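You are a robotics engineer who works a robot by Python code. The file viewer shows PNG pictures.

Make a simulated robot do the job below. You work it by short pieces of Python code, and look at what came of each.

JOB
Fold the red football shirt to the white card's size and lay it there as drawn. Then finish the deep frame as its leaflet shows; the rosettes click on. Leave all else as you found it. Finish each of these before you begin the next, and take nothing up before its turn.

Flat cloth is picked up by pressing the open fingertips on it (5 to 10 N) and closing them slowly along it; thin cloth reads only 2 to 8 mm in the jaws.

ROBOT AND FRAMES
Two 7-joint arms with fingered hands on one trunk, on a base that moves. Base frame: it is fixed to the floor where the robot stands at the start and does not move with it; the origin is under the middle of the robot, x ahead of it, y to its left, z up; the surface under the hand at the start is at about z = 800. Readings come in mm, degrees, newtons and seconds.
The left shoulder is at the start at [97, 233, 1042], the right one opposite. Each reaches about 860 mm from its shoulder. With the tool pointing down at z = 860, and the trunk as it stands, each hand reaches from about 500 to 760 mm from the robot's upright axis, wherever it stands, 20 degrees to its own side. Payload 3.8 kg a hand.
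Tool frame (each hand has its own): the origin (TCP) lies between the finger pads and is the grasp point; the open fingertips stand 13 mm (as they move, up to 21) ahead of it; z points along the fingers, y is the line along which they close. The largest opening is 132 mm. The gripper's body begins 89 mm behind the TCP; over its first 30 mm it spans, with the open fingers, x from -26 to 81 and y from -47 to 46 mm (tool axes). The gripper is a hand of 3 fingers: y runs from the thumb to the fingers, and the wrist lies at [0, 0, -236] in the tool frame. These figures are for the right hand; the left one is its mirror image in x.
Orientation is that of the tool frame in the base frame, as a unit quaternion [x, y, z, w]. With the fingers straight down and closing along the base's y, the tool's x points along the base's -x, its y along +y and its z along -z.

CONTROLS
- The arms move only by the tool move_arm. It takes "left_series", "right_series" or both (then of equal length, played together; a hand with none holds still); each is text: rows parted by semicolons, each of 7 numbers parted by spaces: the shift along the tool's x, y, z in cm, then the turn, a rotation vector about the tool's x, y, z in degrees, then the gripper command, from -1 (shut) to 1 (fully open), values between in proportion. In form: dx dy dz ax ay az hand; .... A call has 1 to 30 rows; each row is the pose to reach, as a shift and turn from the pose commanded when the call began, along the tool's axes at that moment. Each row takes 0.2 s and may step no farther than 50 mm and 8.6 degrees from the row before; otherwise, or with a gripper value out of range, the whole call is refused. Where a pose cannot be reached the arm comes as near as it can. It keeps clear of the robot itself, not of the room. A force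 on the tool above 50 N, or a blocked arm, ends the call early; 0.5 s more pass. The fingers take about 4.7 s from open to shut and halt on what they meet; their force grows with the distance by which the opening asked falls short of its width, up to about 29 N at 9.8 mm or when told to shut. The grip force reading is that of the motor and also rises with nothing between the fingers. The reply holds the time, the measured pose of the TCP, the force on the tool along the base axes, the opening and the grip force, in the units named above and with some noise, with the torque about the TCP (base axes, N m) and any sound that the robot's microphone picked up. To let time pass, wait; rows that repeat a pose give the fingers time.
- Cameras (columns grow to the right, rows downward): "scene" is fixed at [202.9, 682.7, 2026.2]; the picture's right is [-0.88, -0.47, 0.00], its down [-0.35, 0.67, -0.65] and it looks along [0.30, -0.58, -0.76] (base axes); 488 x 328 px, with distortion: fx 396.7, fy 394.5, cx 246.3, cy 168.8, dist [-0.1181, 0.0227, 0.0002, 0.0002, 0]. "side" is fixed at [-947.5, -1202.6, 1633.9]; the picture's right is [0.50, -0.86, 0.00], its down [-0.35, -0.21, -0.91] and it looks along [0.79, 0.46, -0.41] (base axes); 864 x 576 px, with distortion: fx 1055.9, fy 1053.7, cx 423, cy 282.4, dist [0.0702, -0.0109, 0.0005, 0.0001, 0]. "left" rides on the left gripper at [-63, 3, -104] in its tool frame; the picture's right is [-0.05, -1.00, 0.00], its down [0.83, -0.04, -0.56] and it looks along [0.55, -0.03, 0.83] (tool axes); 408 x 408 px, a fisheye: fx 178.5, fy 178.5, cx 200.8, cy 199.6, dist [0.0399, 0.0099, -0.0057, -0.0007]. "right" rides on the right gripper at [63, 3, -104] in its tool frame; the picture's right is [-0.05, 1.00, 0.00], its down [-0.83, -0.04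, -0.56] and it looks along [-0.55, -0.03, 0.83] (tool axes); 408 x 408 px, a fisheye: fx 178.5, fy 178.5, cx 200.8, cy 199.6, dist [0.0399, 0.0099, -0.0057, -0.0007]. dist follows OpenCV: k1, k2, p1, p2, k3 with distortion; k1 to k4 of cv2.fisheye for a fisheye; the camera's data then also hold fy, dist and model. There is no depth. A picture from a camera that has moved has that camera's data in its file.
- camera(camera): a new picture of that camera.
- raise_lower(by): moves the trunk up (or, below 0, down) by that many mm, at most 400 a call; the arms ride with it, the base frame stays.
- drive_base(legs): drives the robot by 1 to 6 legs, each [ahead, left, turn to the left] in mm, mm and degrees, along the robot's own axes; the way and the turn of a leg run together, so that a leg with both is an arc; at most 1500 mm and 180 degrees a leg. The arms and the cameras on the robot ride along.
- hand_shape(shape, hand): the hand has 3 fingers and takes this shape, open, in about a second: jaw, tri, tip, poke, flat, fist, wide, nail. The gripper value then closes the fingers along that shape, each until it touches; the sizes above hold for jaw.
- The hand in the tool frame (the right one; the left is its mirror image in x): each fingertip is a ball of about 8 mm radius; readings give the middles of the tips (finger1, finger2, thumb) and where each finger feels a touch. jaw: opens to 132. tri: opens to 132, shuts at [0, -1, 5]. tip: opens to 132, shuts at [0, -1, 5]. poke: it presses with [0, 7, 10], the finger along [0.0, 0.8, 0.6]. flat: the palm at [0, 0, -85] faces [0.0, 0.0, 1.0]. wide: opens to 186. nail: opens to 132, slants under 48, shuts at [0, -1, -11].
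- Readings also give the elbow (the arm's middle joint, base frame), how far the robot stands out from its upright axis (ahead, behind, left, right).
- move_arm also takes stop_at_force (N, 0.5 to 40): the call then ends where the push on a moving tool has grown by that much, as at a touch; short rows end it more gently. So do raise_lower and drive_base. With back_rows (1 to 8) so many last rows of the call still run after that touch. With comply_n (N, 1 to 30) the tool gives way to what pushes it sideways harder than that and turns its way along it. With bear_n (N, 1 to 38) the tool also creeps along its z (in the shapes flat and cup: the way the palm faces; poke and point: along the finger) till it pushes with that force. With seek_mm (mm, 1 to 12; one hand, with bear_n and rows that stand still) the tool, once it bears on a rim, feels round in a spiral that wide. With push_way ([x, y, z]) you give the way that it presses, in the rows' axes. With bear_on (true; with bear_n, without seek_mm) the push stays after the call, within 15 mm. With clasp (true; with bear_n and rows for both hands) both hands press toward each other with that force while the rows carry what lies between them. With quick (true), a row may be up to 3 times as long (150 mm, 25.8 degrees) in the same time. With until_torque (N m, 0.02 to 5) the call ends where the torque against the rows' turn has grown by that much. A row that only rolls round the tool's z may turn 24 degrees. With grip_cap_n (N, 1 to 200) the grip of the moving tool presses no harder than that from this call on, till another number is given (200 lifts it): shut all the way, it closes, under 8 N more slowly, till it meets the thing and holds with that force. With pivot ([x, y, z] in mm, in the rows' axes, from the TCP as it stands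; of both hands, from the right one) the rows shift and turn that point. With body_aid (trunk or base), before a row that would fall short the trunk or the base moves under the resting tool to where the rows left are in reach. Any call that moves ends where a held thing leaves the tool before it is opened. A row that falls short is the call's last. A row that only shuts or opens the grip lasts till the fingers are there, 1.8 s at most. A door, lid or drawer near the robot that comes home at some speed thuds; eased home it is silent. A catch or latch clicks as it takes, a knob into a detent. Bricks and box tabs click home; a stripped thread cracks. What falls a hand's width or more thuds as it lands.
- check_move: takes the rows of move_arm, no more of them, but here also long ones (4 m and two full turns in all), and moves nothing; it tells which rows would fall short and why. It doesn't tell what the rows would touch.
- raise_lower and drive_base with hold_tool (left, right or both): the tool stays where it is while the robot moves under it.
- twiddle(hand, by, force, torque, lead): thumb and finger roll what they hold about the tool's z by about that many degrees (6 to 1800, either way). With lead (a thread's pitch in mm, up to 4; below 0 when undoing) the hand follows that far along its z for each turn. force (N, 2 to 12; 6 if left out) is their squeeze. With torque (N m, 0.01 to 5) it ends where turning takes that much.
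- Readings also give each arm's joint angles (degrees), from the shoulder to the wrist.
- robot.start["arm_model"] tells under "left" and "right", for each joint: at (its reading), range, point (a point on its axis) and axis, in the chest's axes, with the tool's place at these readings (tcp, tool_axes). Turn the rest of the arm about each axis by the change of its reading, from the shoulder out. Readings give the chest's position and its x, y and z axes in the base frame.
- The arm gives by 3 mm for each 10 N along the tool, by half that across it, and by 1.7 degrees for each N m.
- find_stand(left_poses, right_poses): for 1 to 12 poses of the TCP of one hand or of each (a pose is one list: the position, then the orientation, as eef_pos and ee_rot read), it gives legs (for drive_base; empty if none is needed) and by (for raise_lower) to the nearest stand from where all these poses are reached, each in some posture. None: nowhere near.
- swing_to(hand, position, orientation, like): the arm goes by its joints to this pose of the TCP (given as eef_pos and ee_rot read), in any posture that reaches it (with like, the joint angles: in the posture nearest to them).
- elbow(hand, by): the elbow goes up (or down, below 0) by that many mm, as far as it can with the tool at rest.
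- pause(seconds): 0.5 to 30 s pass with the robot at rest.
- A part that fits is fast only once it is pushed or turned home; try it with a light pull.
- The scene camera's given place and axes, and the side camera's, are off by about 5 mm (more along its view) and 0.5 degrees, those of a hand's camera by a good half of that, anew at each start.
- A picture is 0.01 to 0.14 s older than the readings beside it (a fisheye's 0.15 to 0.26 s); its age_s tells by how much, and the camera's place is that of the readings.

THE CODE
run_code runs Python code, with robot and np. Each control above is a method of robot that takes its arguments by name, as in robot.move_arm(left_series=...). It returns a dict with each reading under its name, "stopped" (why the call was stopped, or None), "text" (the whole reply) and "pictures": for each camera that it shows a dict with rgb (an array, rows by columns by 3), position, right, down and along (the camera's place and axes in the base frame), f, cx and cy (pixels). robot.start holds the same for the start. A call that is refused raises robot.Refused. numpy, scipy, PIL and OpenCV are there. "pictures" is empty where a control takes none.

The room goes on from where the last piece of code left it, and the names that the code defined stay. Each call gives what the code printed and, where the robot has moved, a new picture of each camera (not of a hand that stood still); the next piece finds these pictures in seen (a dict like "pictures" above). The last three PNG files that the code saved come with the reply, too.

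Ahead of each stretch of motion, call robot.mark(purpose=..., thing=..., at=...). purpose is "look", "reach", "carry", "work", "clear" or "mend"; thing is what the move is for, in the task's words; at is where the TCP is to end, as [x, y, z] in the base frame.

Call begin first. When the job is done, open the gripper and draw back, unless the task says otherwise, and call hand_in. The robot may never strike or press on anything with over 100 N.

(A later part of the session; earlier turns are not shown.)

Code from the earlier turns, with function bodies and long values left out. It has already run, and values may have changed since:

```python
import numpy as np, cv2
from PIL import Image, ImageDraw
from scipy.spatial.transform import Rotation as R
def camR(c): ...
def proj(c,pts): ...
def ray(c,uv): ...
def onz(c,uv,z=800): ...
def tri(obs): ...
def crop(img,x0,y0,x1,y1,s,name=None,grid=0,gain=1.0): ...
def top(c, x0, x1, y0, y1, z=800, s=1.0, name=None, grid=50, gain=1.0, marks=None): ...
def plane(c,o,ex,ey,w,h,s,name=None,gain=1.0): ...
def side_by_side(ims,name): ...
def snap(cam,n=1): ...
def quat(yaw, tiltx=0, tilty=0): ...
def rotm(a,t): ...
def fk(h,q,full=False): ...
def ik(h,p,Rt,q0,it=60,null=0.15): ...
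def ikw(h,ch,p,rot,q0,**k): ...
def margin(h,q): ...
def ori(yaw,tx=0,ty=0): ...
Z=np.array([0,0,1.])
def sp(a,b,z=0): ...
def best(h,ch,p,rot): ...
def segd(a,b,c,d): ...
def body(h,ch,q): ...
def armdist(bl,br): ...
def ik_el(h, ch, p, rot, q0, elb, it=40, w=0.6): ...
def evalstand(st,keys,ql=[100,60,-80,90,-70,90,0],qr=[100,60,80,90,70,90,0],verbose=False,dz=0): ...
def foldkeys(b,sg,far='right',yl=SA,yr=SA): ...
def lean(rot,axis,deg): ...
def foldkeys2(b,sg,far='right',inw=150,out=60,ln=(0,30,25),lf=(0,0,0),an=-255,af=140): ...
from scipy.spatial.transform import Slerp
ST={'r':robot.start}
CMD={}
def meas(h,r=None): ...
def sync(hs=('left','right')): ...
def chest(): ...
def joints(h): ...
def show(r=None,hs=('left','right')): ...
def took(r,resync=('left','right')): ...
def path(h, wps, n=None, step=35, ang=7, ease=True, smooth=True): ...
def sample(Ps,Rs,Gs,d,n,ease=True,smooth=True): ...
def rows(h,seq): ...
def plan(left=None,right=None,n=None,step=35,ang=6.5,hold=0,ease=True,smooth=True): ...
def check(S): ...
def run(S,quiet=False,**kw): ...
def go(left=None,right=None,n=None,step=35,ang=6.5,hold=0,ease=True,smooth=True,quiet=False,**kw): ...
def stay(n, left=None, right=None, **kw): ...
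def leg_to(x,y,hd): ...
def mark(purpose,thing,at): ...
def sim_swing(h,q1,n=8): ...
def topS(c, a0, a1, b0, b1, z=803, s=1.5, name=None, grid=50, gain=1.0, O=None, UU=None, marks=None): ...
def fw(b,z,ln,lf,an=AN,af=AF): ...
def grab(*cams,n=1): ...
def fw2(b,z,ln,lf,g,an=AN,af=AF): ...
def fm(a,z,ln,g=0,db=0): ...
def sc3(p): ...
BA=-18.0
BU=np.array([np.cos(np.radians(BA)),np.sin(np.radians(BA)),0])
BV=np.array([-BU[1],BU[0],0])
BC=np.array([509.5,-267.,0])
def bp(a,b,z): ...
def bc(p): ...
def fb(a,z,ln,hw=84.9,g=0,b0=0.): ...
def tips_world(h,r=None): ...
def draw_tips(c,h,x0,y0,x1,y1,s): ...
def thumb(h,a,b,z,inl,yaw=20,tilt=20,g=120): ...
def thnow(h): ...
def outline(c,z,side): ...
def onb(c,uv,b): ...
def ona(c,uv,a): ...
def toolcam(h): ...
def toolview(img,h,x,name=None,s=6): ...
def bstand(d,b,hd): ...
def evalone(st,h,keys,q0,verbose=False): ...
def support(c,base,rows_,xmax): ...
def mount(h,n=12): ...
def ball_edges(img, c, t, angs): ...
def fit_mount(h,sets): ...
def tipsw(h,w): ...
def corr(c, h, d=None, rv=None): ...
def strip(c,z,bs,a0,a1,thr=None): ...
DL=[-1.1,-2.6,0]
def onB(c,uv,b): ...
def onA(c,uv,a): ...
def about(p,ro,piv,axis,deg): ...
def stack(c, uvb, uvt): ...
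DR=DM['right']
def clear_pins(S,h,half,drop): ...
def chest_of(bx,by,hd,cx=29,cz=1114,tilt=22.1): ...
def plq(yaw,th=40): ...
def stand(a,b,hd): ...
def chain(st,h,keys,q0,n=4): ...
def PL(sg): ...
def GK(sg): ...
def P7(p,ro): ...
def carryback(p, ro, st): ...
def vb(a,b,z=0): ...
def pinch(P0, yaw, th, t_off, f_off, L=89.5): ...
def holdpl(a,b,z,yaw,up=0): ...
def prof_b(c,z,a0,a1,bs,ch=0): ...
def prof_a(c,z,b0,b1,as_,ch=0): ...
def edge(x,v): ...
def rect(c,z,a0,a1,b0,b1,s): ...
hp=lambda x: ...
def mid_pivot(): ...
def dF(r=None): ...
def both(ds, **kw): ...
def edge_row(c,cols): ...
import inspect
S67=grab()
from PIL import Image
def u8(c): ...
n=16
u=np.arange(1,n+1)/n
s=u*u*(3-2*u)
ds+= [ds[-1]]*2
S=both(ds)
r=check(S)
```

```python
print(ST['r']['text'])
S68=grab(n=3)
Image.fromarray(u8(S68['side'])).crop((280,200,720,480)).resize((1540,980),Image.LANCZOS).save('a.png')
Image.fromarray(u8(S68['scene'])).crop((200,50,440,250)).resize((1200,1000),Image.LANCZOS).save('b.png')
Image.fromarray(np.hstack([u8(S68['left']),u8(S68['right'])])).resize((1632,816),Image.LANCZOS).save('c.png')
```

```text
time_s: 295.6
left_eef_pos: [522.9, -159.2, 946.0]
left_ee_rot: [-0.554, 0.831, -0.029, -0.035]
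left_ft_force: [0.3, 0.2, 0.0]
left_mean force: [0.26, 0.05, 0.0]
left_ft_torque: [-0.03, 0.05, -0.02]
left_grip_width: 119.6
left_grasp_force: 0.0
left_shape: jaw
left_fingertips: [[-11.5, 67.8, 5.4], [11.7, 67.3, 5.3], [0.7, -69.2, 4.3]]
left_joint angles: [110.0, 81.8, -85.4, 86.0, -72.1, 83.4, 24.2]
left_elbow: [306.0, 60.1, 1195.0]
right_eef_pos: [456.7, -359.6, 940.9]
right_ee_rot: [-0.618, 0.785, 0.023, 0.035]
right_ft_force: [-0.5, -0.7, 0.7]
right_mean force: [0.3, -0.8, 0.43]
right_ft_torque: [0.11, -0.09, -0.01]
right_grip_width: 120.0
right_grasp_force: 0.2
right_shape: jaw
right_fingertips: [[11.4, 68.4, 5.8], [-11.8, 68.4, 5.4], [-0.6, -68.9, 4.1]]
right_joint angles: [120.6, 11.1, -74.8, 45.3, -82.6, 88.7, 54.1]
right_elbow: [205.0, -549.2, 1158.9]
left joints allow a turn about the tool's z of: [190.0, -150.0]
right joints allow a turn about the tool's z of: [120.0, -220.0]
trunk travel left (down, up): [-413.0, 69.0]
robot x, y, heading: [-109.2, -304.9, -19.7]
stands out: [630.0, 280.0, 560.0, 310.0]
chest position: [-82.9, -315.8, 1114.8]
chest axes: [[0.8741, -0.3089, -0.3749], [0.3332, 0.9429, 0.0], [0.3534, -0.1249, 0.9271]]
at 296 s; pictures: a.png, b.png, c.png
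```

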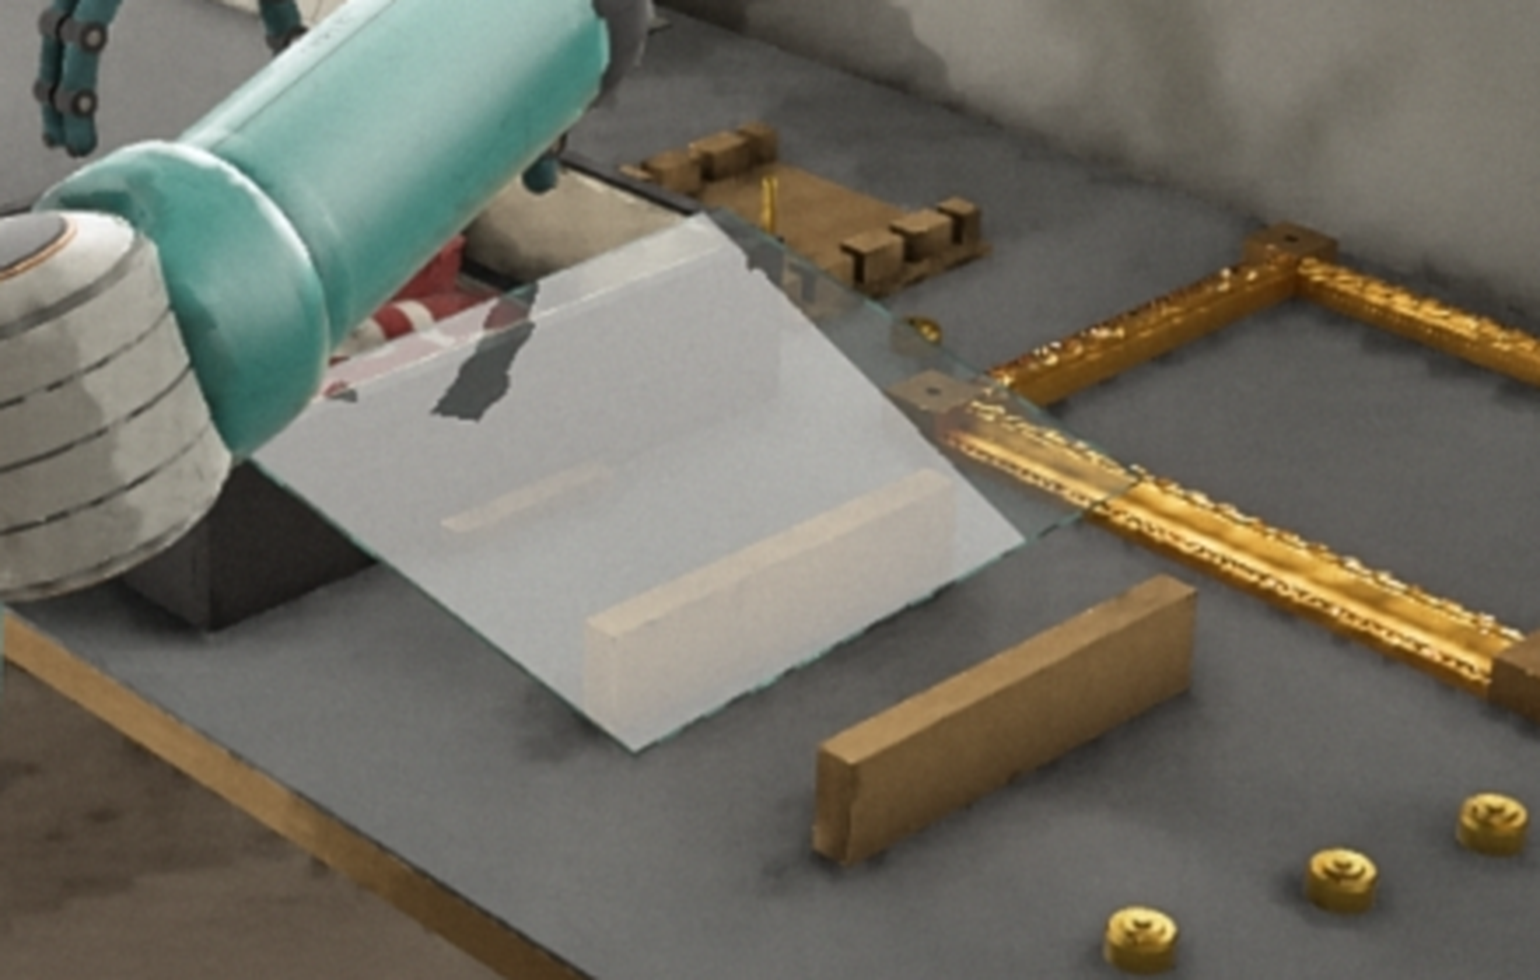

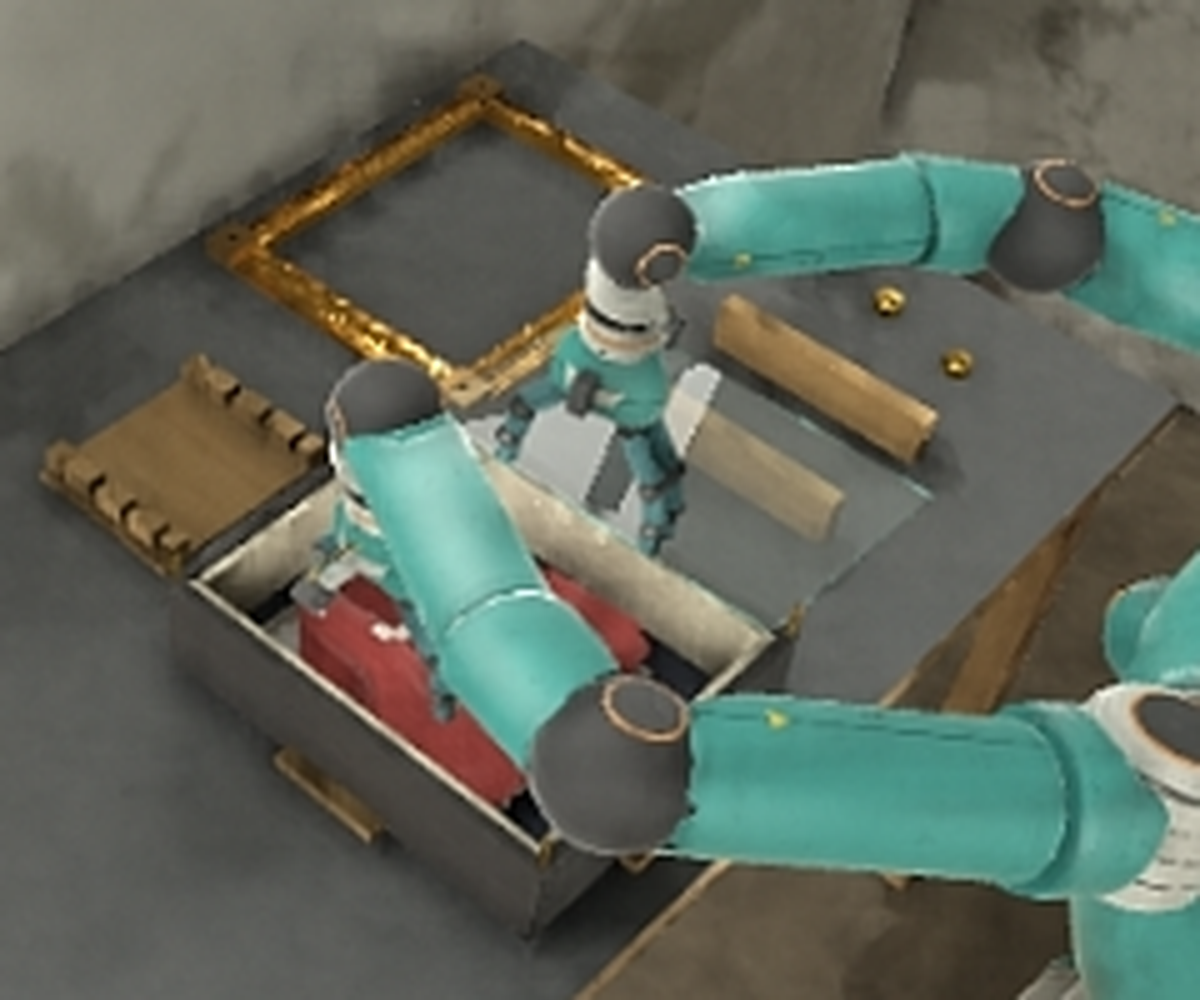

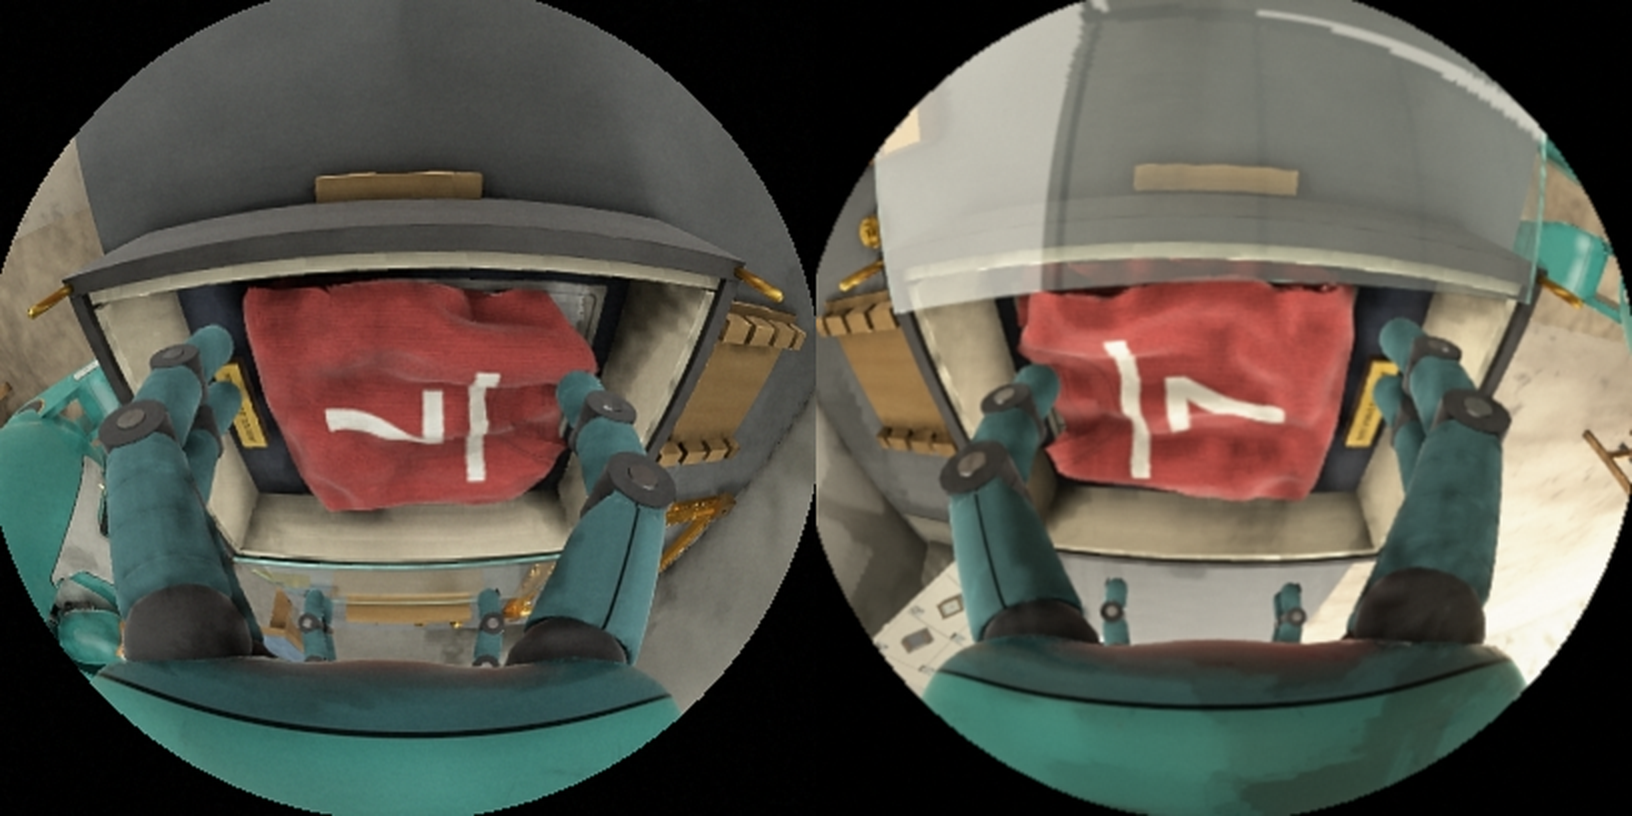

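```python
cR=corr(S68['right'],'right',DR);cL=corr(S68['left'],'left',DL)
Image.fromarray(u8(S68['right'])).crop((0,0,408,204)).resize((1632,816),Image.BICUBIC).save('a.png')
Image.fromarray(u8(S68['right'])).crop((10,90,110,190)).resize((1000,1000),Image.BICUBIC).save('b.png')
Image.fromarray(u8(S68['right'])).crop((308,60,408,190)).resize((1000,1300),Image.BICUBIC).save('c.png')
```

```text
at 296 s; pictures: a.png, b.png, c.png
```

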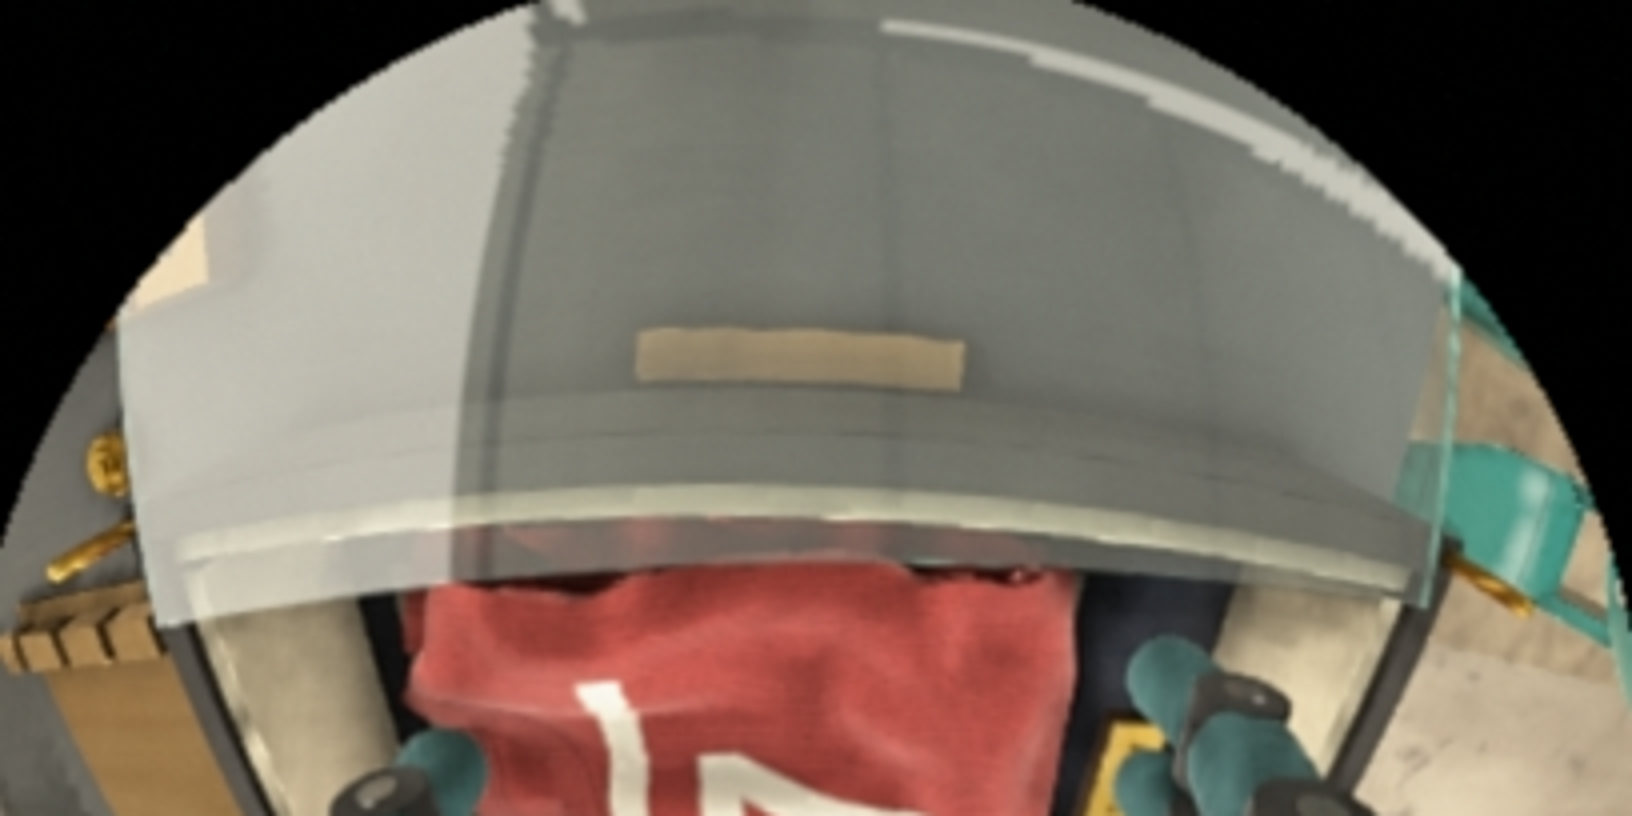

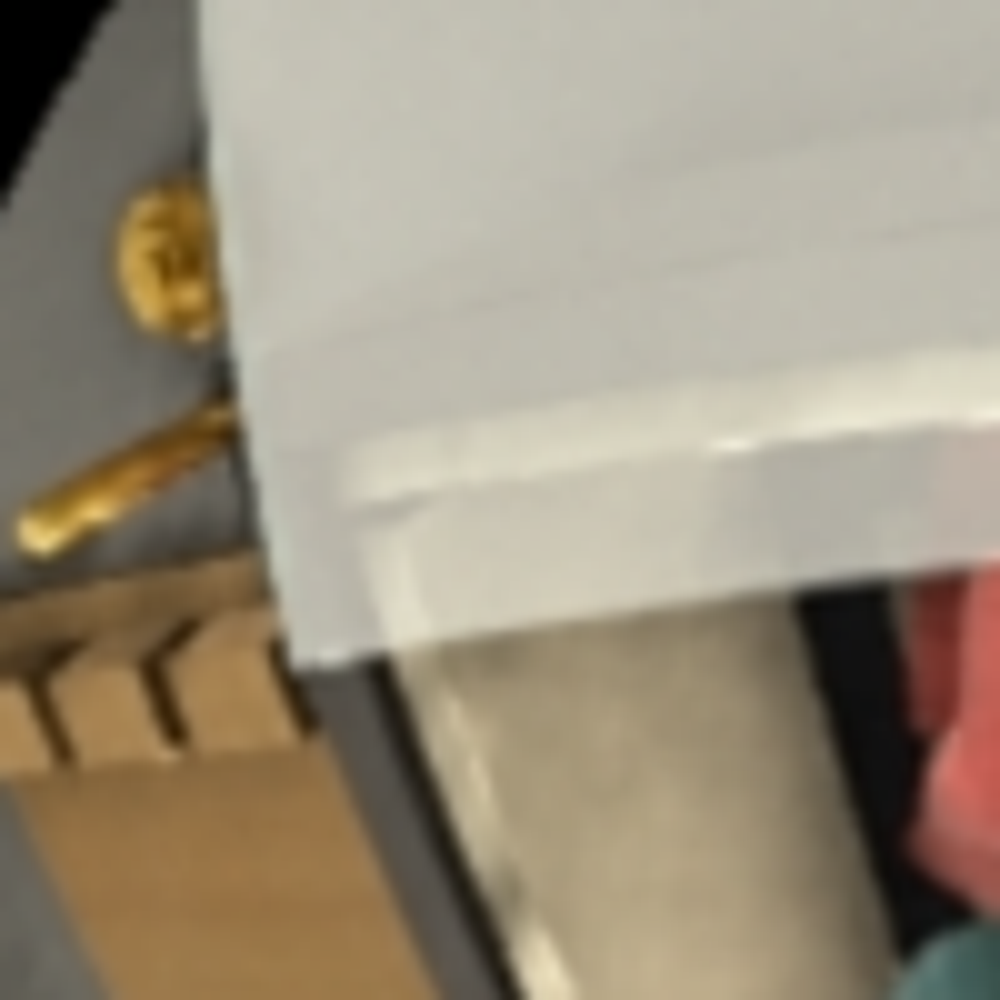

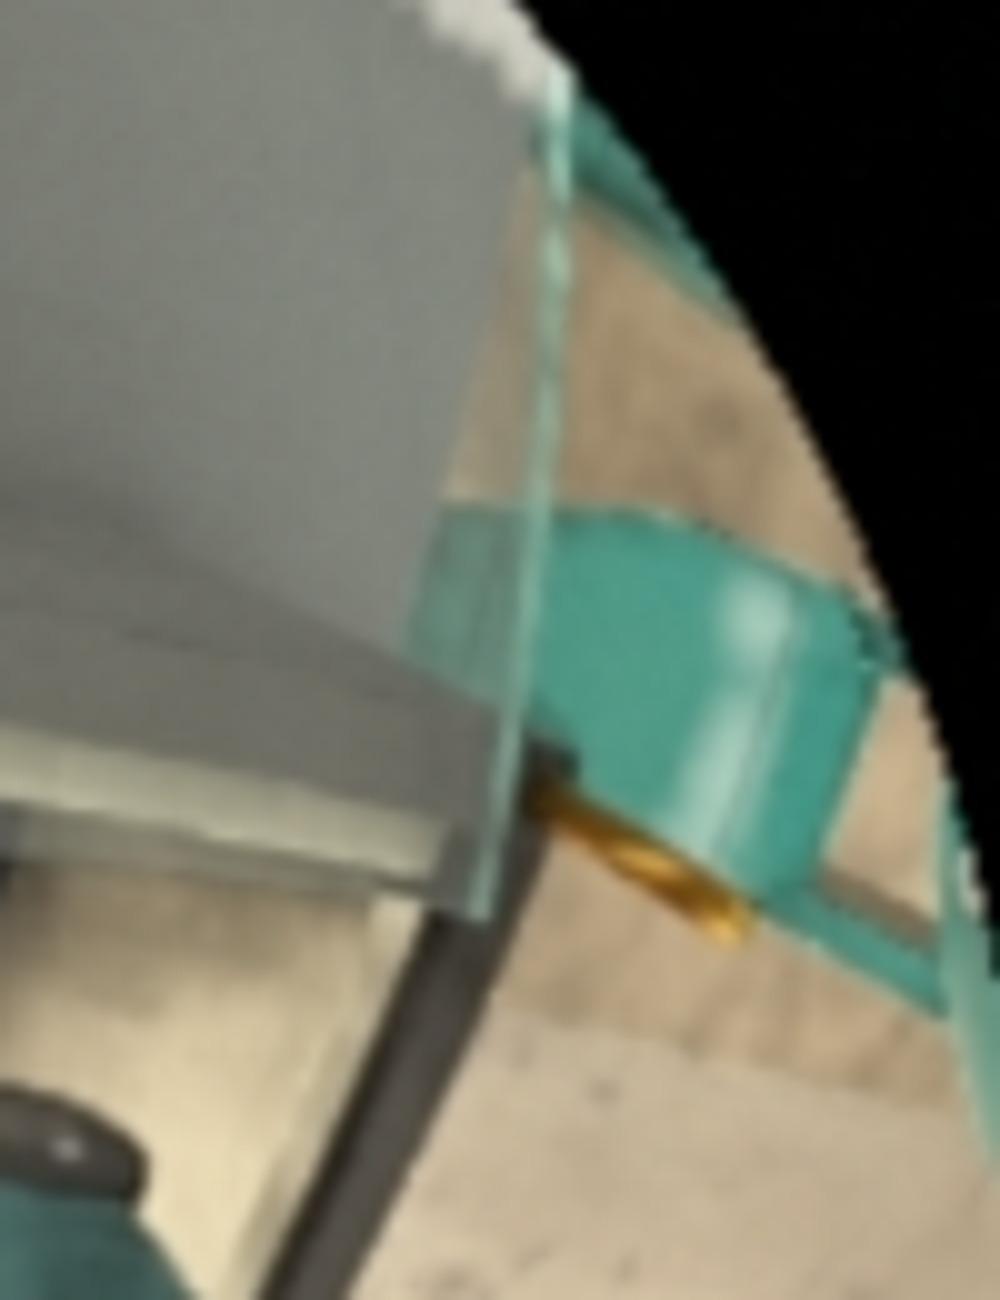

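```python
sl=42.5/188
def onG(c,uv,dz=3):
    o=np.asarray(c['position']);d=ray(c,uv);d=np.asarray(d).reshape(-1)
    n=Z-sl*BV;p0=bp(0,-153,889.5+dz)
    t=((p0-o)@n)/(d@n);return bc(o+t*d)
def px(x0,y0,s,u,v): return (x0+u/s-.5,y0+v/s-.5)
print('R far-lead',onG(cR,px(10,90,10,295,668)),'far edge',onG(cR,px(10,90,10,200,20)),onG(cR,px(10,90,10,238,350)))
print('R near-lead',onG(cR,px(308,60,10,490,920)),'near edge',onG(cR,px(308,60,10,570,100)),onG(cR,px(308,60,10,548,520)))
print('R lead mid',onG(cR,px(0,0,4,456,583)),onG(cR,px(0,0,4,800,562)),onG(cR,px(0,0,4,1200,582)))
print('pins base',bc(onz(cR,px(10,90,10,236,412),889.5)),bc(onz(cR,px(308,60,10,540,785),889.5)))
print('pins top',bc(onz(cR,px(10,90,10,38,535),923)),bc(onz(cR,px(308,60,10,728,918),923)))
print('liner/ wall corners',bc(onz(cR,px(10,90,10,345,445),886)),bc(onz(cR,px(308,60,10,450,822),886)))
cs=S68['side']
for nm,uv in (('near trail',(637,752)),('far trail',(1150,473)),('far lead',(705,205)),('near edge',(250,462))):
    print('side',nm,onG(cs,px(280,200,3.5,*uv),1.5))
print('bar1',bc(onz(cs,px(280,200,3.5,612,640),847)),bc(onz(cs,px(280,200,3.5,955,480),847)),bc(onz(cs,px(280,200,3.5,587,622),847)))
print('bar2',bc(onz(cs,px(280,200,3.5,855,765),847)),bc(onz(cs,px(280,200,3.5,1197,592),847)),bc(onz(cs,px(280,200,3.5,820,746),847)))
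c=S68['scene'];print('scene near trail',onG(c,px(200,50,5,932,497),1.5))
Image.fromarray(u8(S68['left'])).crop((0,100,100,200)).resize((1000,1000),Image.BICUBIC).save('a.png')
Image.fromarray(u8(S68['left'])).crop((308,100,408,200)).resize((1000,1000),Image.BICUBIC).save('b.png')
```

```text
R far-lead [ 155.7 -118.8  900.2] far edge [ 158.7 -189.6  884.2] [ 156.6 -153.6  892.4]
R near-lead [-188.7 -131.6  897.3] near edge [-185.8 -218.8  877.6] [-186.9 -173.9  887.8]
R lead mid [  55.8 -122.4  899.4] [ -21.3 -125.4  898.7] [-112.5 -128.   898.1]
pins base [ 163.6 -146.4  889.5] [-197.4 -146.   889.5]
pins top [ 160.3 -146.1  923. ] [-193.6 -145.5  923. ]
liner/ wall corners [ 151.  -139.1  886. ] [-189.1 -138.4  886. ]
side near trail [-180.1 -399.8  835.2]
side far trail [ 170.1 -383.3  838.9]
side far lead [ 140.6 -113.6  899.9]
side near edge [-198.  -167.8  887.6]
bar1 [-138.3 -340.3  847. ] [  84.1 -337.4  847. ] [-135.5 -321.7  847. ]
bar2 [-135.  -479.3  847. ] [  82.3 -479.8  847. ] [-134.9 -459.8  847. ]
scene near trail [-181.5 -404.2  834.2]
at 296 s; pictures: a.png, b.png
```

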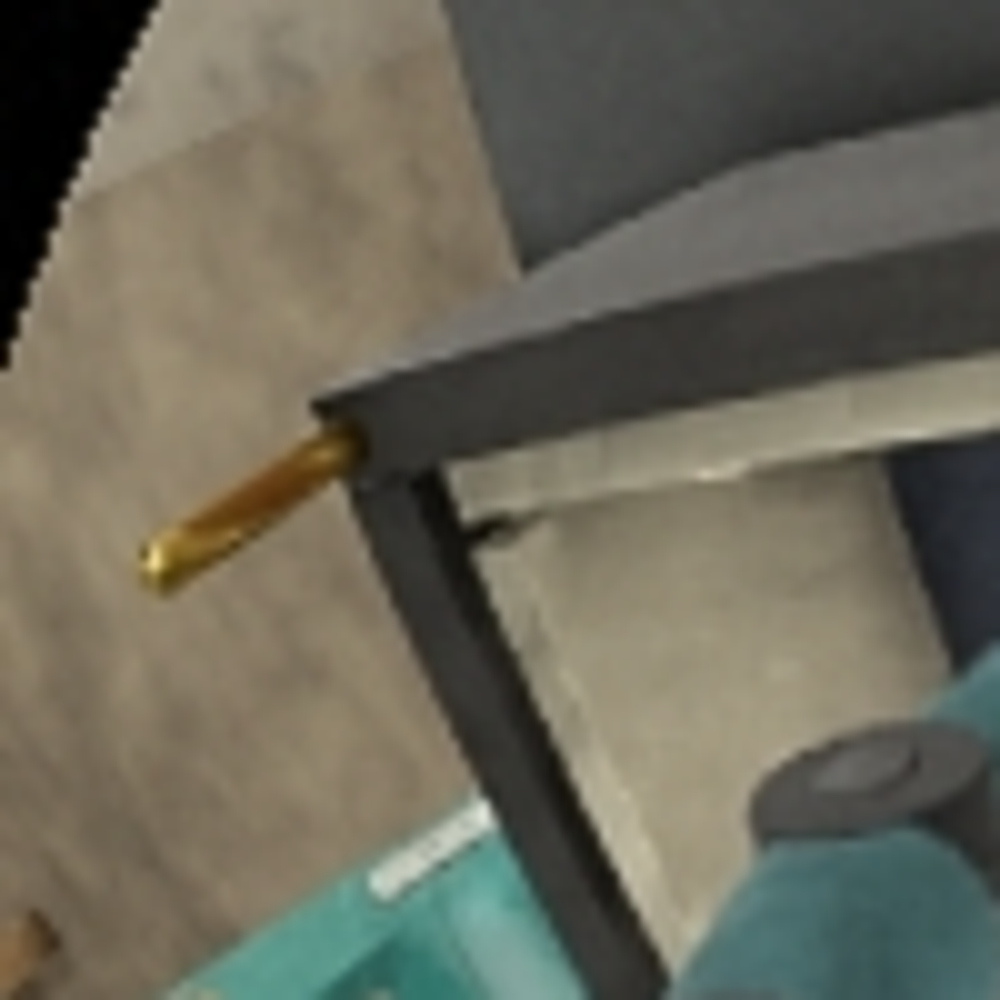

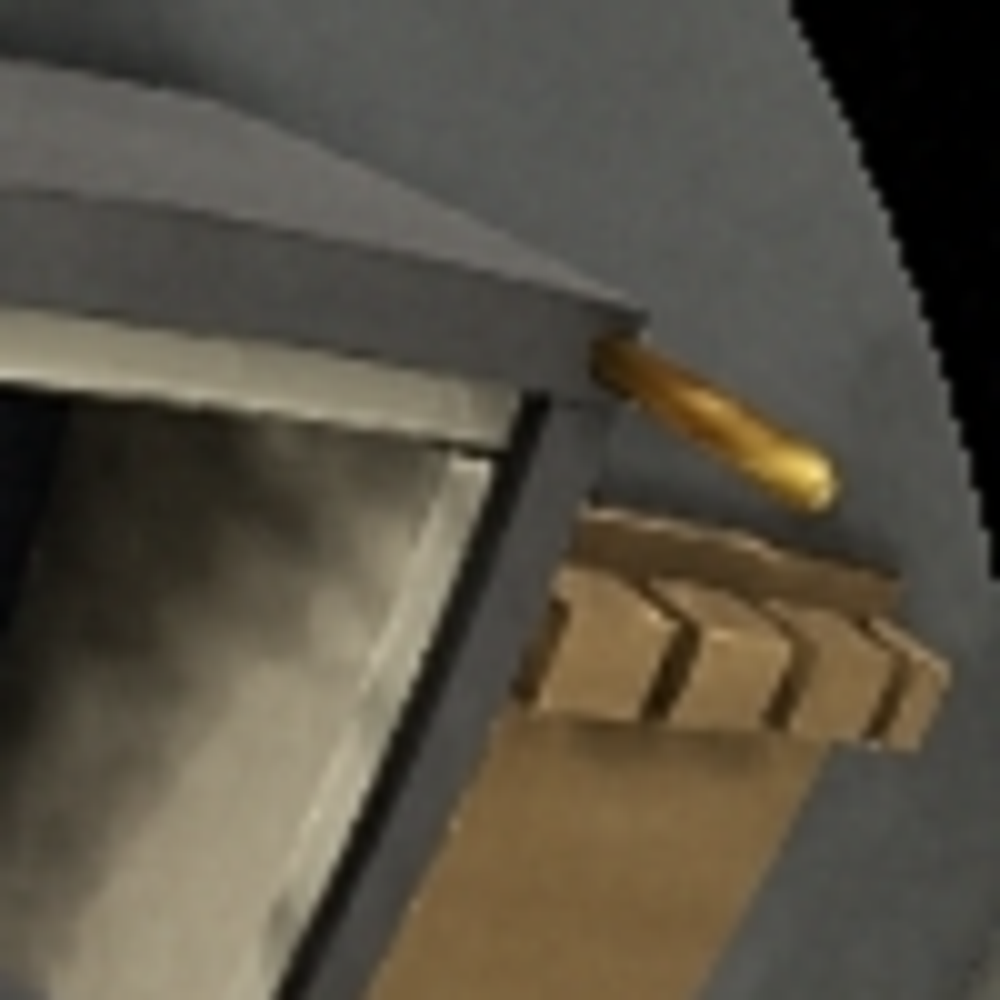

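```python
print('L pins base',bc(onz(cL,px(0,100,10,345,440),889.5+4)),bc(onz(cL,px(308,100,10,612,357),889.5+4)))
print('L pins top',bc(onz(cL,px(0,100,10,160,565),923+4)),bc(onz(cL,px(308,100,10,812,480),923+4)))
print('L inner corners',bc(onz(cL,px(0,100,10,413,475),889.5+4)),bc(onz(cL,px(308,100,10,548,392),889.5+4)))
print('L outer corners',bc(onz(cL,px(0,100,10,308,405),889.5+4)),bc(onz(cL,px(308,100,10,650,315),889.5+4)))
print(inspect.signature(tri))
# shirt marks seen by both hand cameras
P=[((326/2,410/2),((1283-816)/2,420/2)),((443/2,392/2),((1170-816)/2,428/2)),((443/2,443/2),((1165-816)/2,378/2)),((497/2,373/2),((1133-816)/2,477/2)),((483/2,480/2),((1105-816)/2,343/2))]
for l,r_ in P:
    o1,o2=np.asarray(cL['position']),np.asarray(cR['position']);d1=np.ravel(ray(cL,l));d2=np.ravel(ray(cR,r_))
    t=np.linalg.lstsq(np.c_[d1,-d2],o2-o1,rcond=None)[0];print(bc(o1+t[0]*d1),bc(o2+t[1]*d2))
```

```text
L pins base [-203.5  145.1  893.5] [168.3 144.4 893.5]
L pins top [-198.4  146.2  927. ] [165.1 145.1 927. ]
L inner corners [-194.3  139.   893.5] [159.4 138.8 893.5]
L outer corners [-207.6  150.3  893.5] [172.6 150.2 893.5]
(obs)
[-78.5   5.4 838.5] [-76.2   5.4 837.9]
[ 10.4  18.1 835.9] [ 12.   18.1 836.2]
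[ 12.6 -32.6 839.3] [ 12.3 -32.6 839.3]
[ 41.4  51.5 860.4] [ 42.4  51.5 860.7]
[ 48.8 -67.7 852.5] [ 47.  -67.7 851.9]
at 296 s; pictures: none, as the robot has not moved
```

```python
import cv2
from scipy.ndimage import map_coordinates,gaussian_filter,uniform_filter
A_,B_=np.meshgrid(np.arange(-130,131,2.),np.arange(-120,121,2.),indexing='ij')
def samp(c,z):
    P=(BC+A_[...,None]*BU+B_[...,None]*BV+z*Z).reshape(-1,3);uv=np.asarray(proj(c,P));g=np.log(np.asarray(c['rgb'],float)[...,0]+np.asarray(c['rgb'],float)[...,1]+10)
    return map_coordinates(g,[uv[:,1],uv[:,0]],order=1).reshape(A_.shape)
zs=np.arange(815,890,1.5);sc=[]
for z in zs:
    l,r_=samp(cL,z),samp(cR,z);l=gaussian_filter(l,0.8)-gaussian_filter(l,5);r_=gaussian_filter(r_,0.8)-gaussian_filter(r_,5)
    sc.append(uniform_filter(l*r_,11)/np.sqrt(uniform_filter(l*l,11)*uniform_filter(r_*r_,11)+1e-9))
sc=np.array(sc);zb=zs[sc.argmax(0)];q=sc.max(0)
for a in (-100,-84,-60,0,30,44,54,64,80):
    i=int((a+130)/2);print(a,' '.join('%4d'%zb[i,j] if q[i,j]>0.7 else '   .' for j in range(5,120,8)))
print('b  ',' '.join('%4d'%(-120+2*j) for j in range(5,120,8)))
def holdpose(h,E,gam,th,zc,gap=0):
    # E: point of the glass edge (a,b,z told); gam: yaw of the edge; th: inward lean; zc: contact's z in the tool
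    ax=R.from_euler('z',gam,degrees=True).apply(BU)
    if h=='right': ro=lean(ori(BA+94.4+gam),ax,th);c=np.array([-11.8,-0.3,zc]);s=-1
    else: ro=lean(ori(BA+85.5+gam),ax,-th);c=np.array([11.8,-0.9,zc]);s=1
    return bp(*E)+s*gap*np.cross(Z,ax)-ro.apply(c),ro
for h,E,th in (('right',(-6.6,-394.3,836.5),20),('left',(-16.5,-125.2,897.3+5),4)):
    p,ro=holdpose(h,E,2.1,th,-4 if h=='right' else -2)
    print(h,bc(p),[bc(p+ro.apply(t)) for t in ST['r'][h+'_fingertips']])
```

```text
-100    .    .  833  837  845  849  854  851  852  851  851  848  848  863    .
-84  854  854  858  866  852  861  857  878  879  882  872  851  828  840    .
-60  855  854  854    .    .  845  842  839  839  881  882  852  834    .    .
0    .  887  879    .  839  837  845  842  836  839    .  861  815  821    .
30    .    .    .  851  840  821  846  842  878  846  860    .  846    .  831
44  851  851  851  849  842  840  843  845  840  848  860  842  846  830  830
54  851  851    .    .  884  819  860  846  842  860    .  873  878  830  830
64    .    .    .    .  884  836  825    .  834    .  873  872  882  828  830
80    .  870  873  851    .  831    .  836    .  855  857  870  876  828  828
b   -110  -94  -78  -62  -46  -30  -14    2   18   34   50   66   82   98  114
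right [  -5.6 -404.   828.7] [array([ -72.4, -420.1,  817.6]), array([ -75. , -398.5,  825.9]), array([  62.7, -394.5,  826.9])]
left [ -16.9 -113.5  899.5] [array([-84.1, -99.6, 892.9]), array([ -84.6, -122.8,  894.6]), array([  52.2, -117.4,  895.6])]
at 296 s; pictures: none, as the robot has not moved
```

```python
ER=np.array([-6.6,-394.3,836.5]);EL=np.array([-16.5,-125.2,902.3])
pR,rR=holdpose('right',ER,2.1,20,-4,gap=9);pL,rL=holdpose('left',EL,2.1,4,-1,gap=11)
hR=pR-32*rR.apply([0,0,1]);hL=pL-24*rL.apply([0,0,1])
print(bc(hR),bc(hL))
sync()
S=plan(left=[(bp(-18,-20,945),Slerp([0,1],R.concatenate([CMD['left'][1],rL]))(0.6),120),(hL,rL,120)],
       right=[(bp(-10,-350,918),Slerp([0,1],R.concatenate([CMD['right'][1],rR]))(0.75),120),(hR,rR,120)],step=36,hold=2)
for (a,_,_),(b,rb,_) in zip(S['left'],S['right']):
    tp=min([(bc(b+rb.apply(t))[2]-8-(892.5+sl*(bc(b+rb.apply(t))[1]+153))) for t in ST['r']['right_fingertips']])
    print(bc(a),bc(b),round(tp))
r=check(S)
```

```text
[  -4.9 -423.9  858.8] [ -17.4 -100.8  924.4]
[-20.4 102.9 946. ] [ -21.  -119.6  940.8] 26
[-20.  93. 946.] [ -19.8 -151.8  940.2] 33
[-19.6  77.7 945.9] [ -18.2 -191.   938.5] 41
[-19.3  59.7 945.8] [ -16.5 -228.5  935.8] 47
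[-18.9  39.4 945.7] [ -14.7 -264.5  932. ] 51
[-18.6  17.3 945.5] [ -13.  -298.9  927.3] 54
[-18.2  -6.2 945.2] [ -11.1 -331.8  921.6] 55
[-17.9 -31.2 944. ] [  -9.2 -363.3  913.3] 54
[-17.6 -61.6 936.5] [  -7.2 -392.6  891.7] 38
[-17.4 -88.2 928.2] [  -5.6 -414.2  869.3] 20
[ -17.4 -100.8  924.4] [  -4.9 -423.9  858.8] 12
[ -17.4 -100.8  924.4] [  -4.9 -423.9  858.8] 12
[ -17.4 -100.8  924.4] [  -4.9 -423.9  858.8] 12
check: every row is in reach
left fingertips at the last pose, as now bent (base frame): [[402.0, -323.0, 918.0], [394.0, -345.0, 919.0], [526.0, -382.0, 920.0]]
right fingertips at the last pose, as now bent (base frame): [[305.0, -663.0, 845.0], [309.0, -641.0, 854.0], [442.0, -681.0, 855.0]]
at 296 s; pictures: scene, side
```

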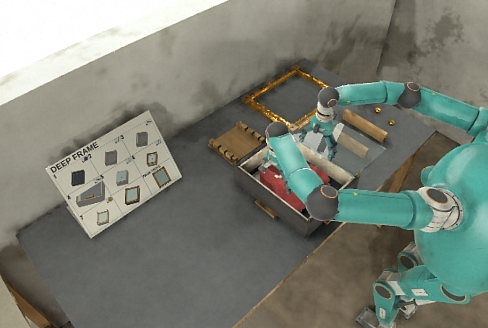

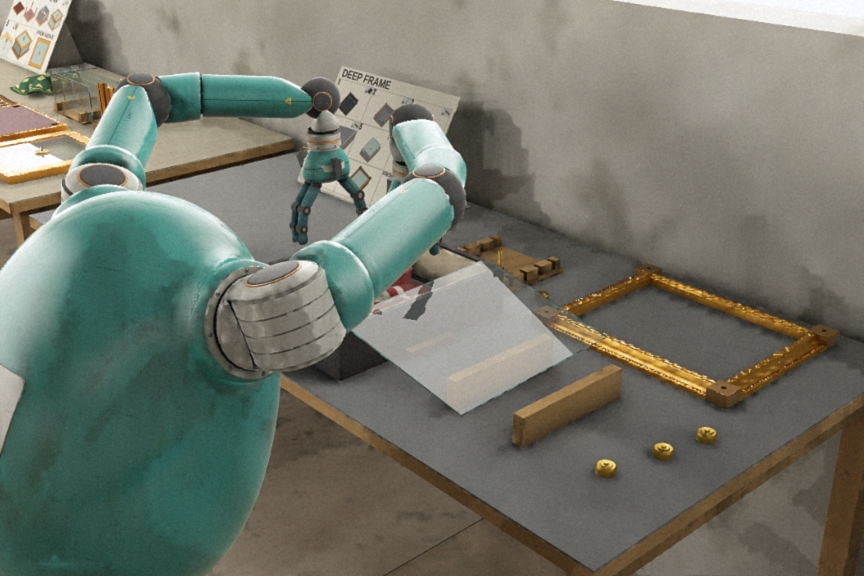

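```python
mark('mend','glass',hR)
run(S)
S69=grab(n=2);cR=corr(S69['right'],'right',DR);cL=corr(S69['left'],'left',DL)
def dline(im,c,P,x0,y0,s,col=(255,0,255)):
    d=ImageDraw.Draw(im);pts=proj(c,P);d.point([((u-x0+.5)*s,(w-y0+.5)*s) for u,w in pts],fill=col)
e=R.from_euler('z',2.1,degrees=True).apply(BU)
im=draw_tips(cR,'right',0,120,408,330,4);dline(im,cR,[bp(*ER)+t*e for t in np.arange(-173,174,1.5)],0,120,4);im.save('a.png')
im=draw_tips(cL,'left',0,120,408,330,4);dline(im,cL,[bp(*EL)+t*e for t in np.arange(-173,174,1.5)],0,120,4);im.save('b.png')
Image.fromarray(u8(S69['side'])).crop((400,250,700,480)).resize((1200,920),Image.LANCZOS).save('c.png')
```

```text
t 298.4 stopped: None
  left [462.0, -357.5, 924.4] F [0.1, 0.4, 0.1] T [-0.04, 0.02, -0.01] w 119.6 gf 0.0 q [115, 58, -86, 88, -76, 80, 52]
  right [373.2, -668.3, 857.3] F [-0.1, -0.7, 0.9] T [0.07, -0.01, 0.02] w 120.0 gf 0.0 q [91, 62, -66, 81, -76, 75, 29]
  | left_mean force: [0.25, 0.11, 0.15]
  | right_mean force: [-0.27, -0.74, 0.7]
  | left joints allow a turn about the tool's z of: [220.0, -120.0]
  | right joints allow a turn about the tool's z of: [150.0, -200.0]
at 298 s; pictures: scene, right, left, side, a.png, b.png, c.png
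```

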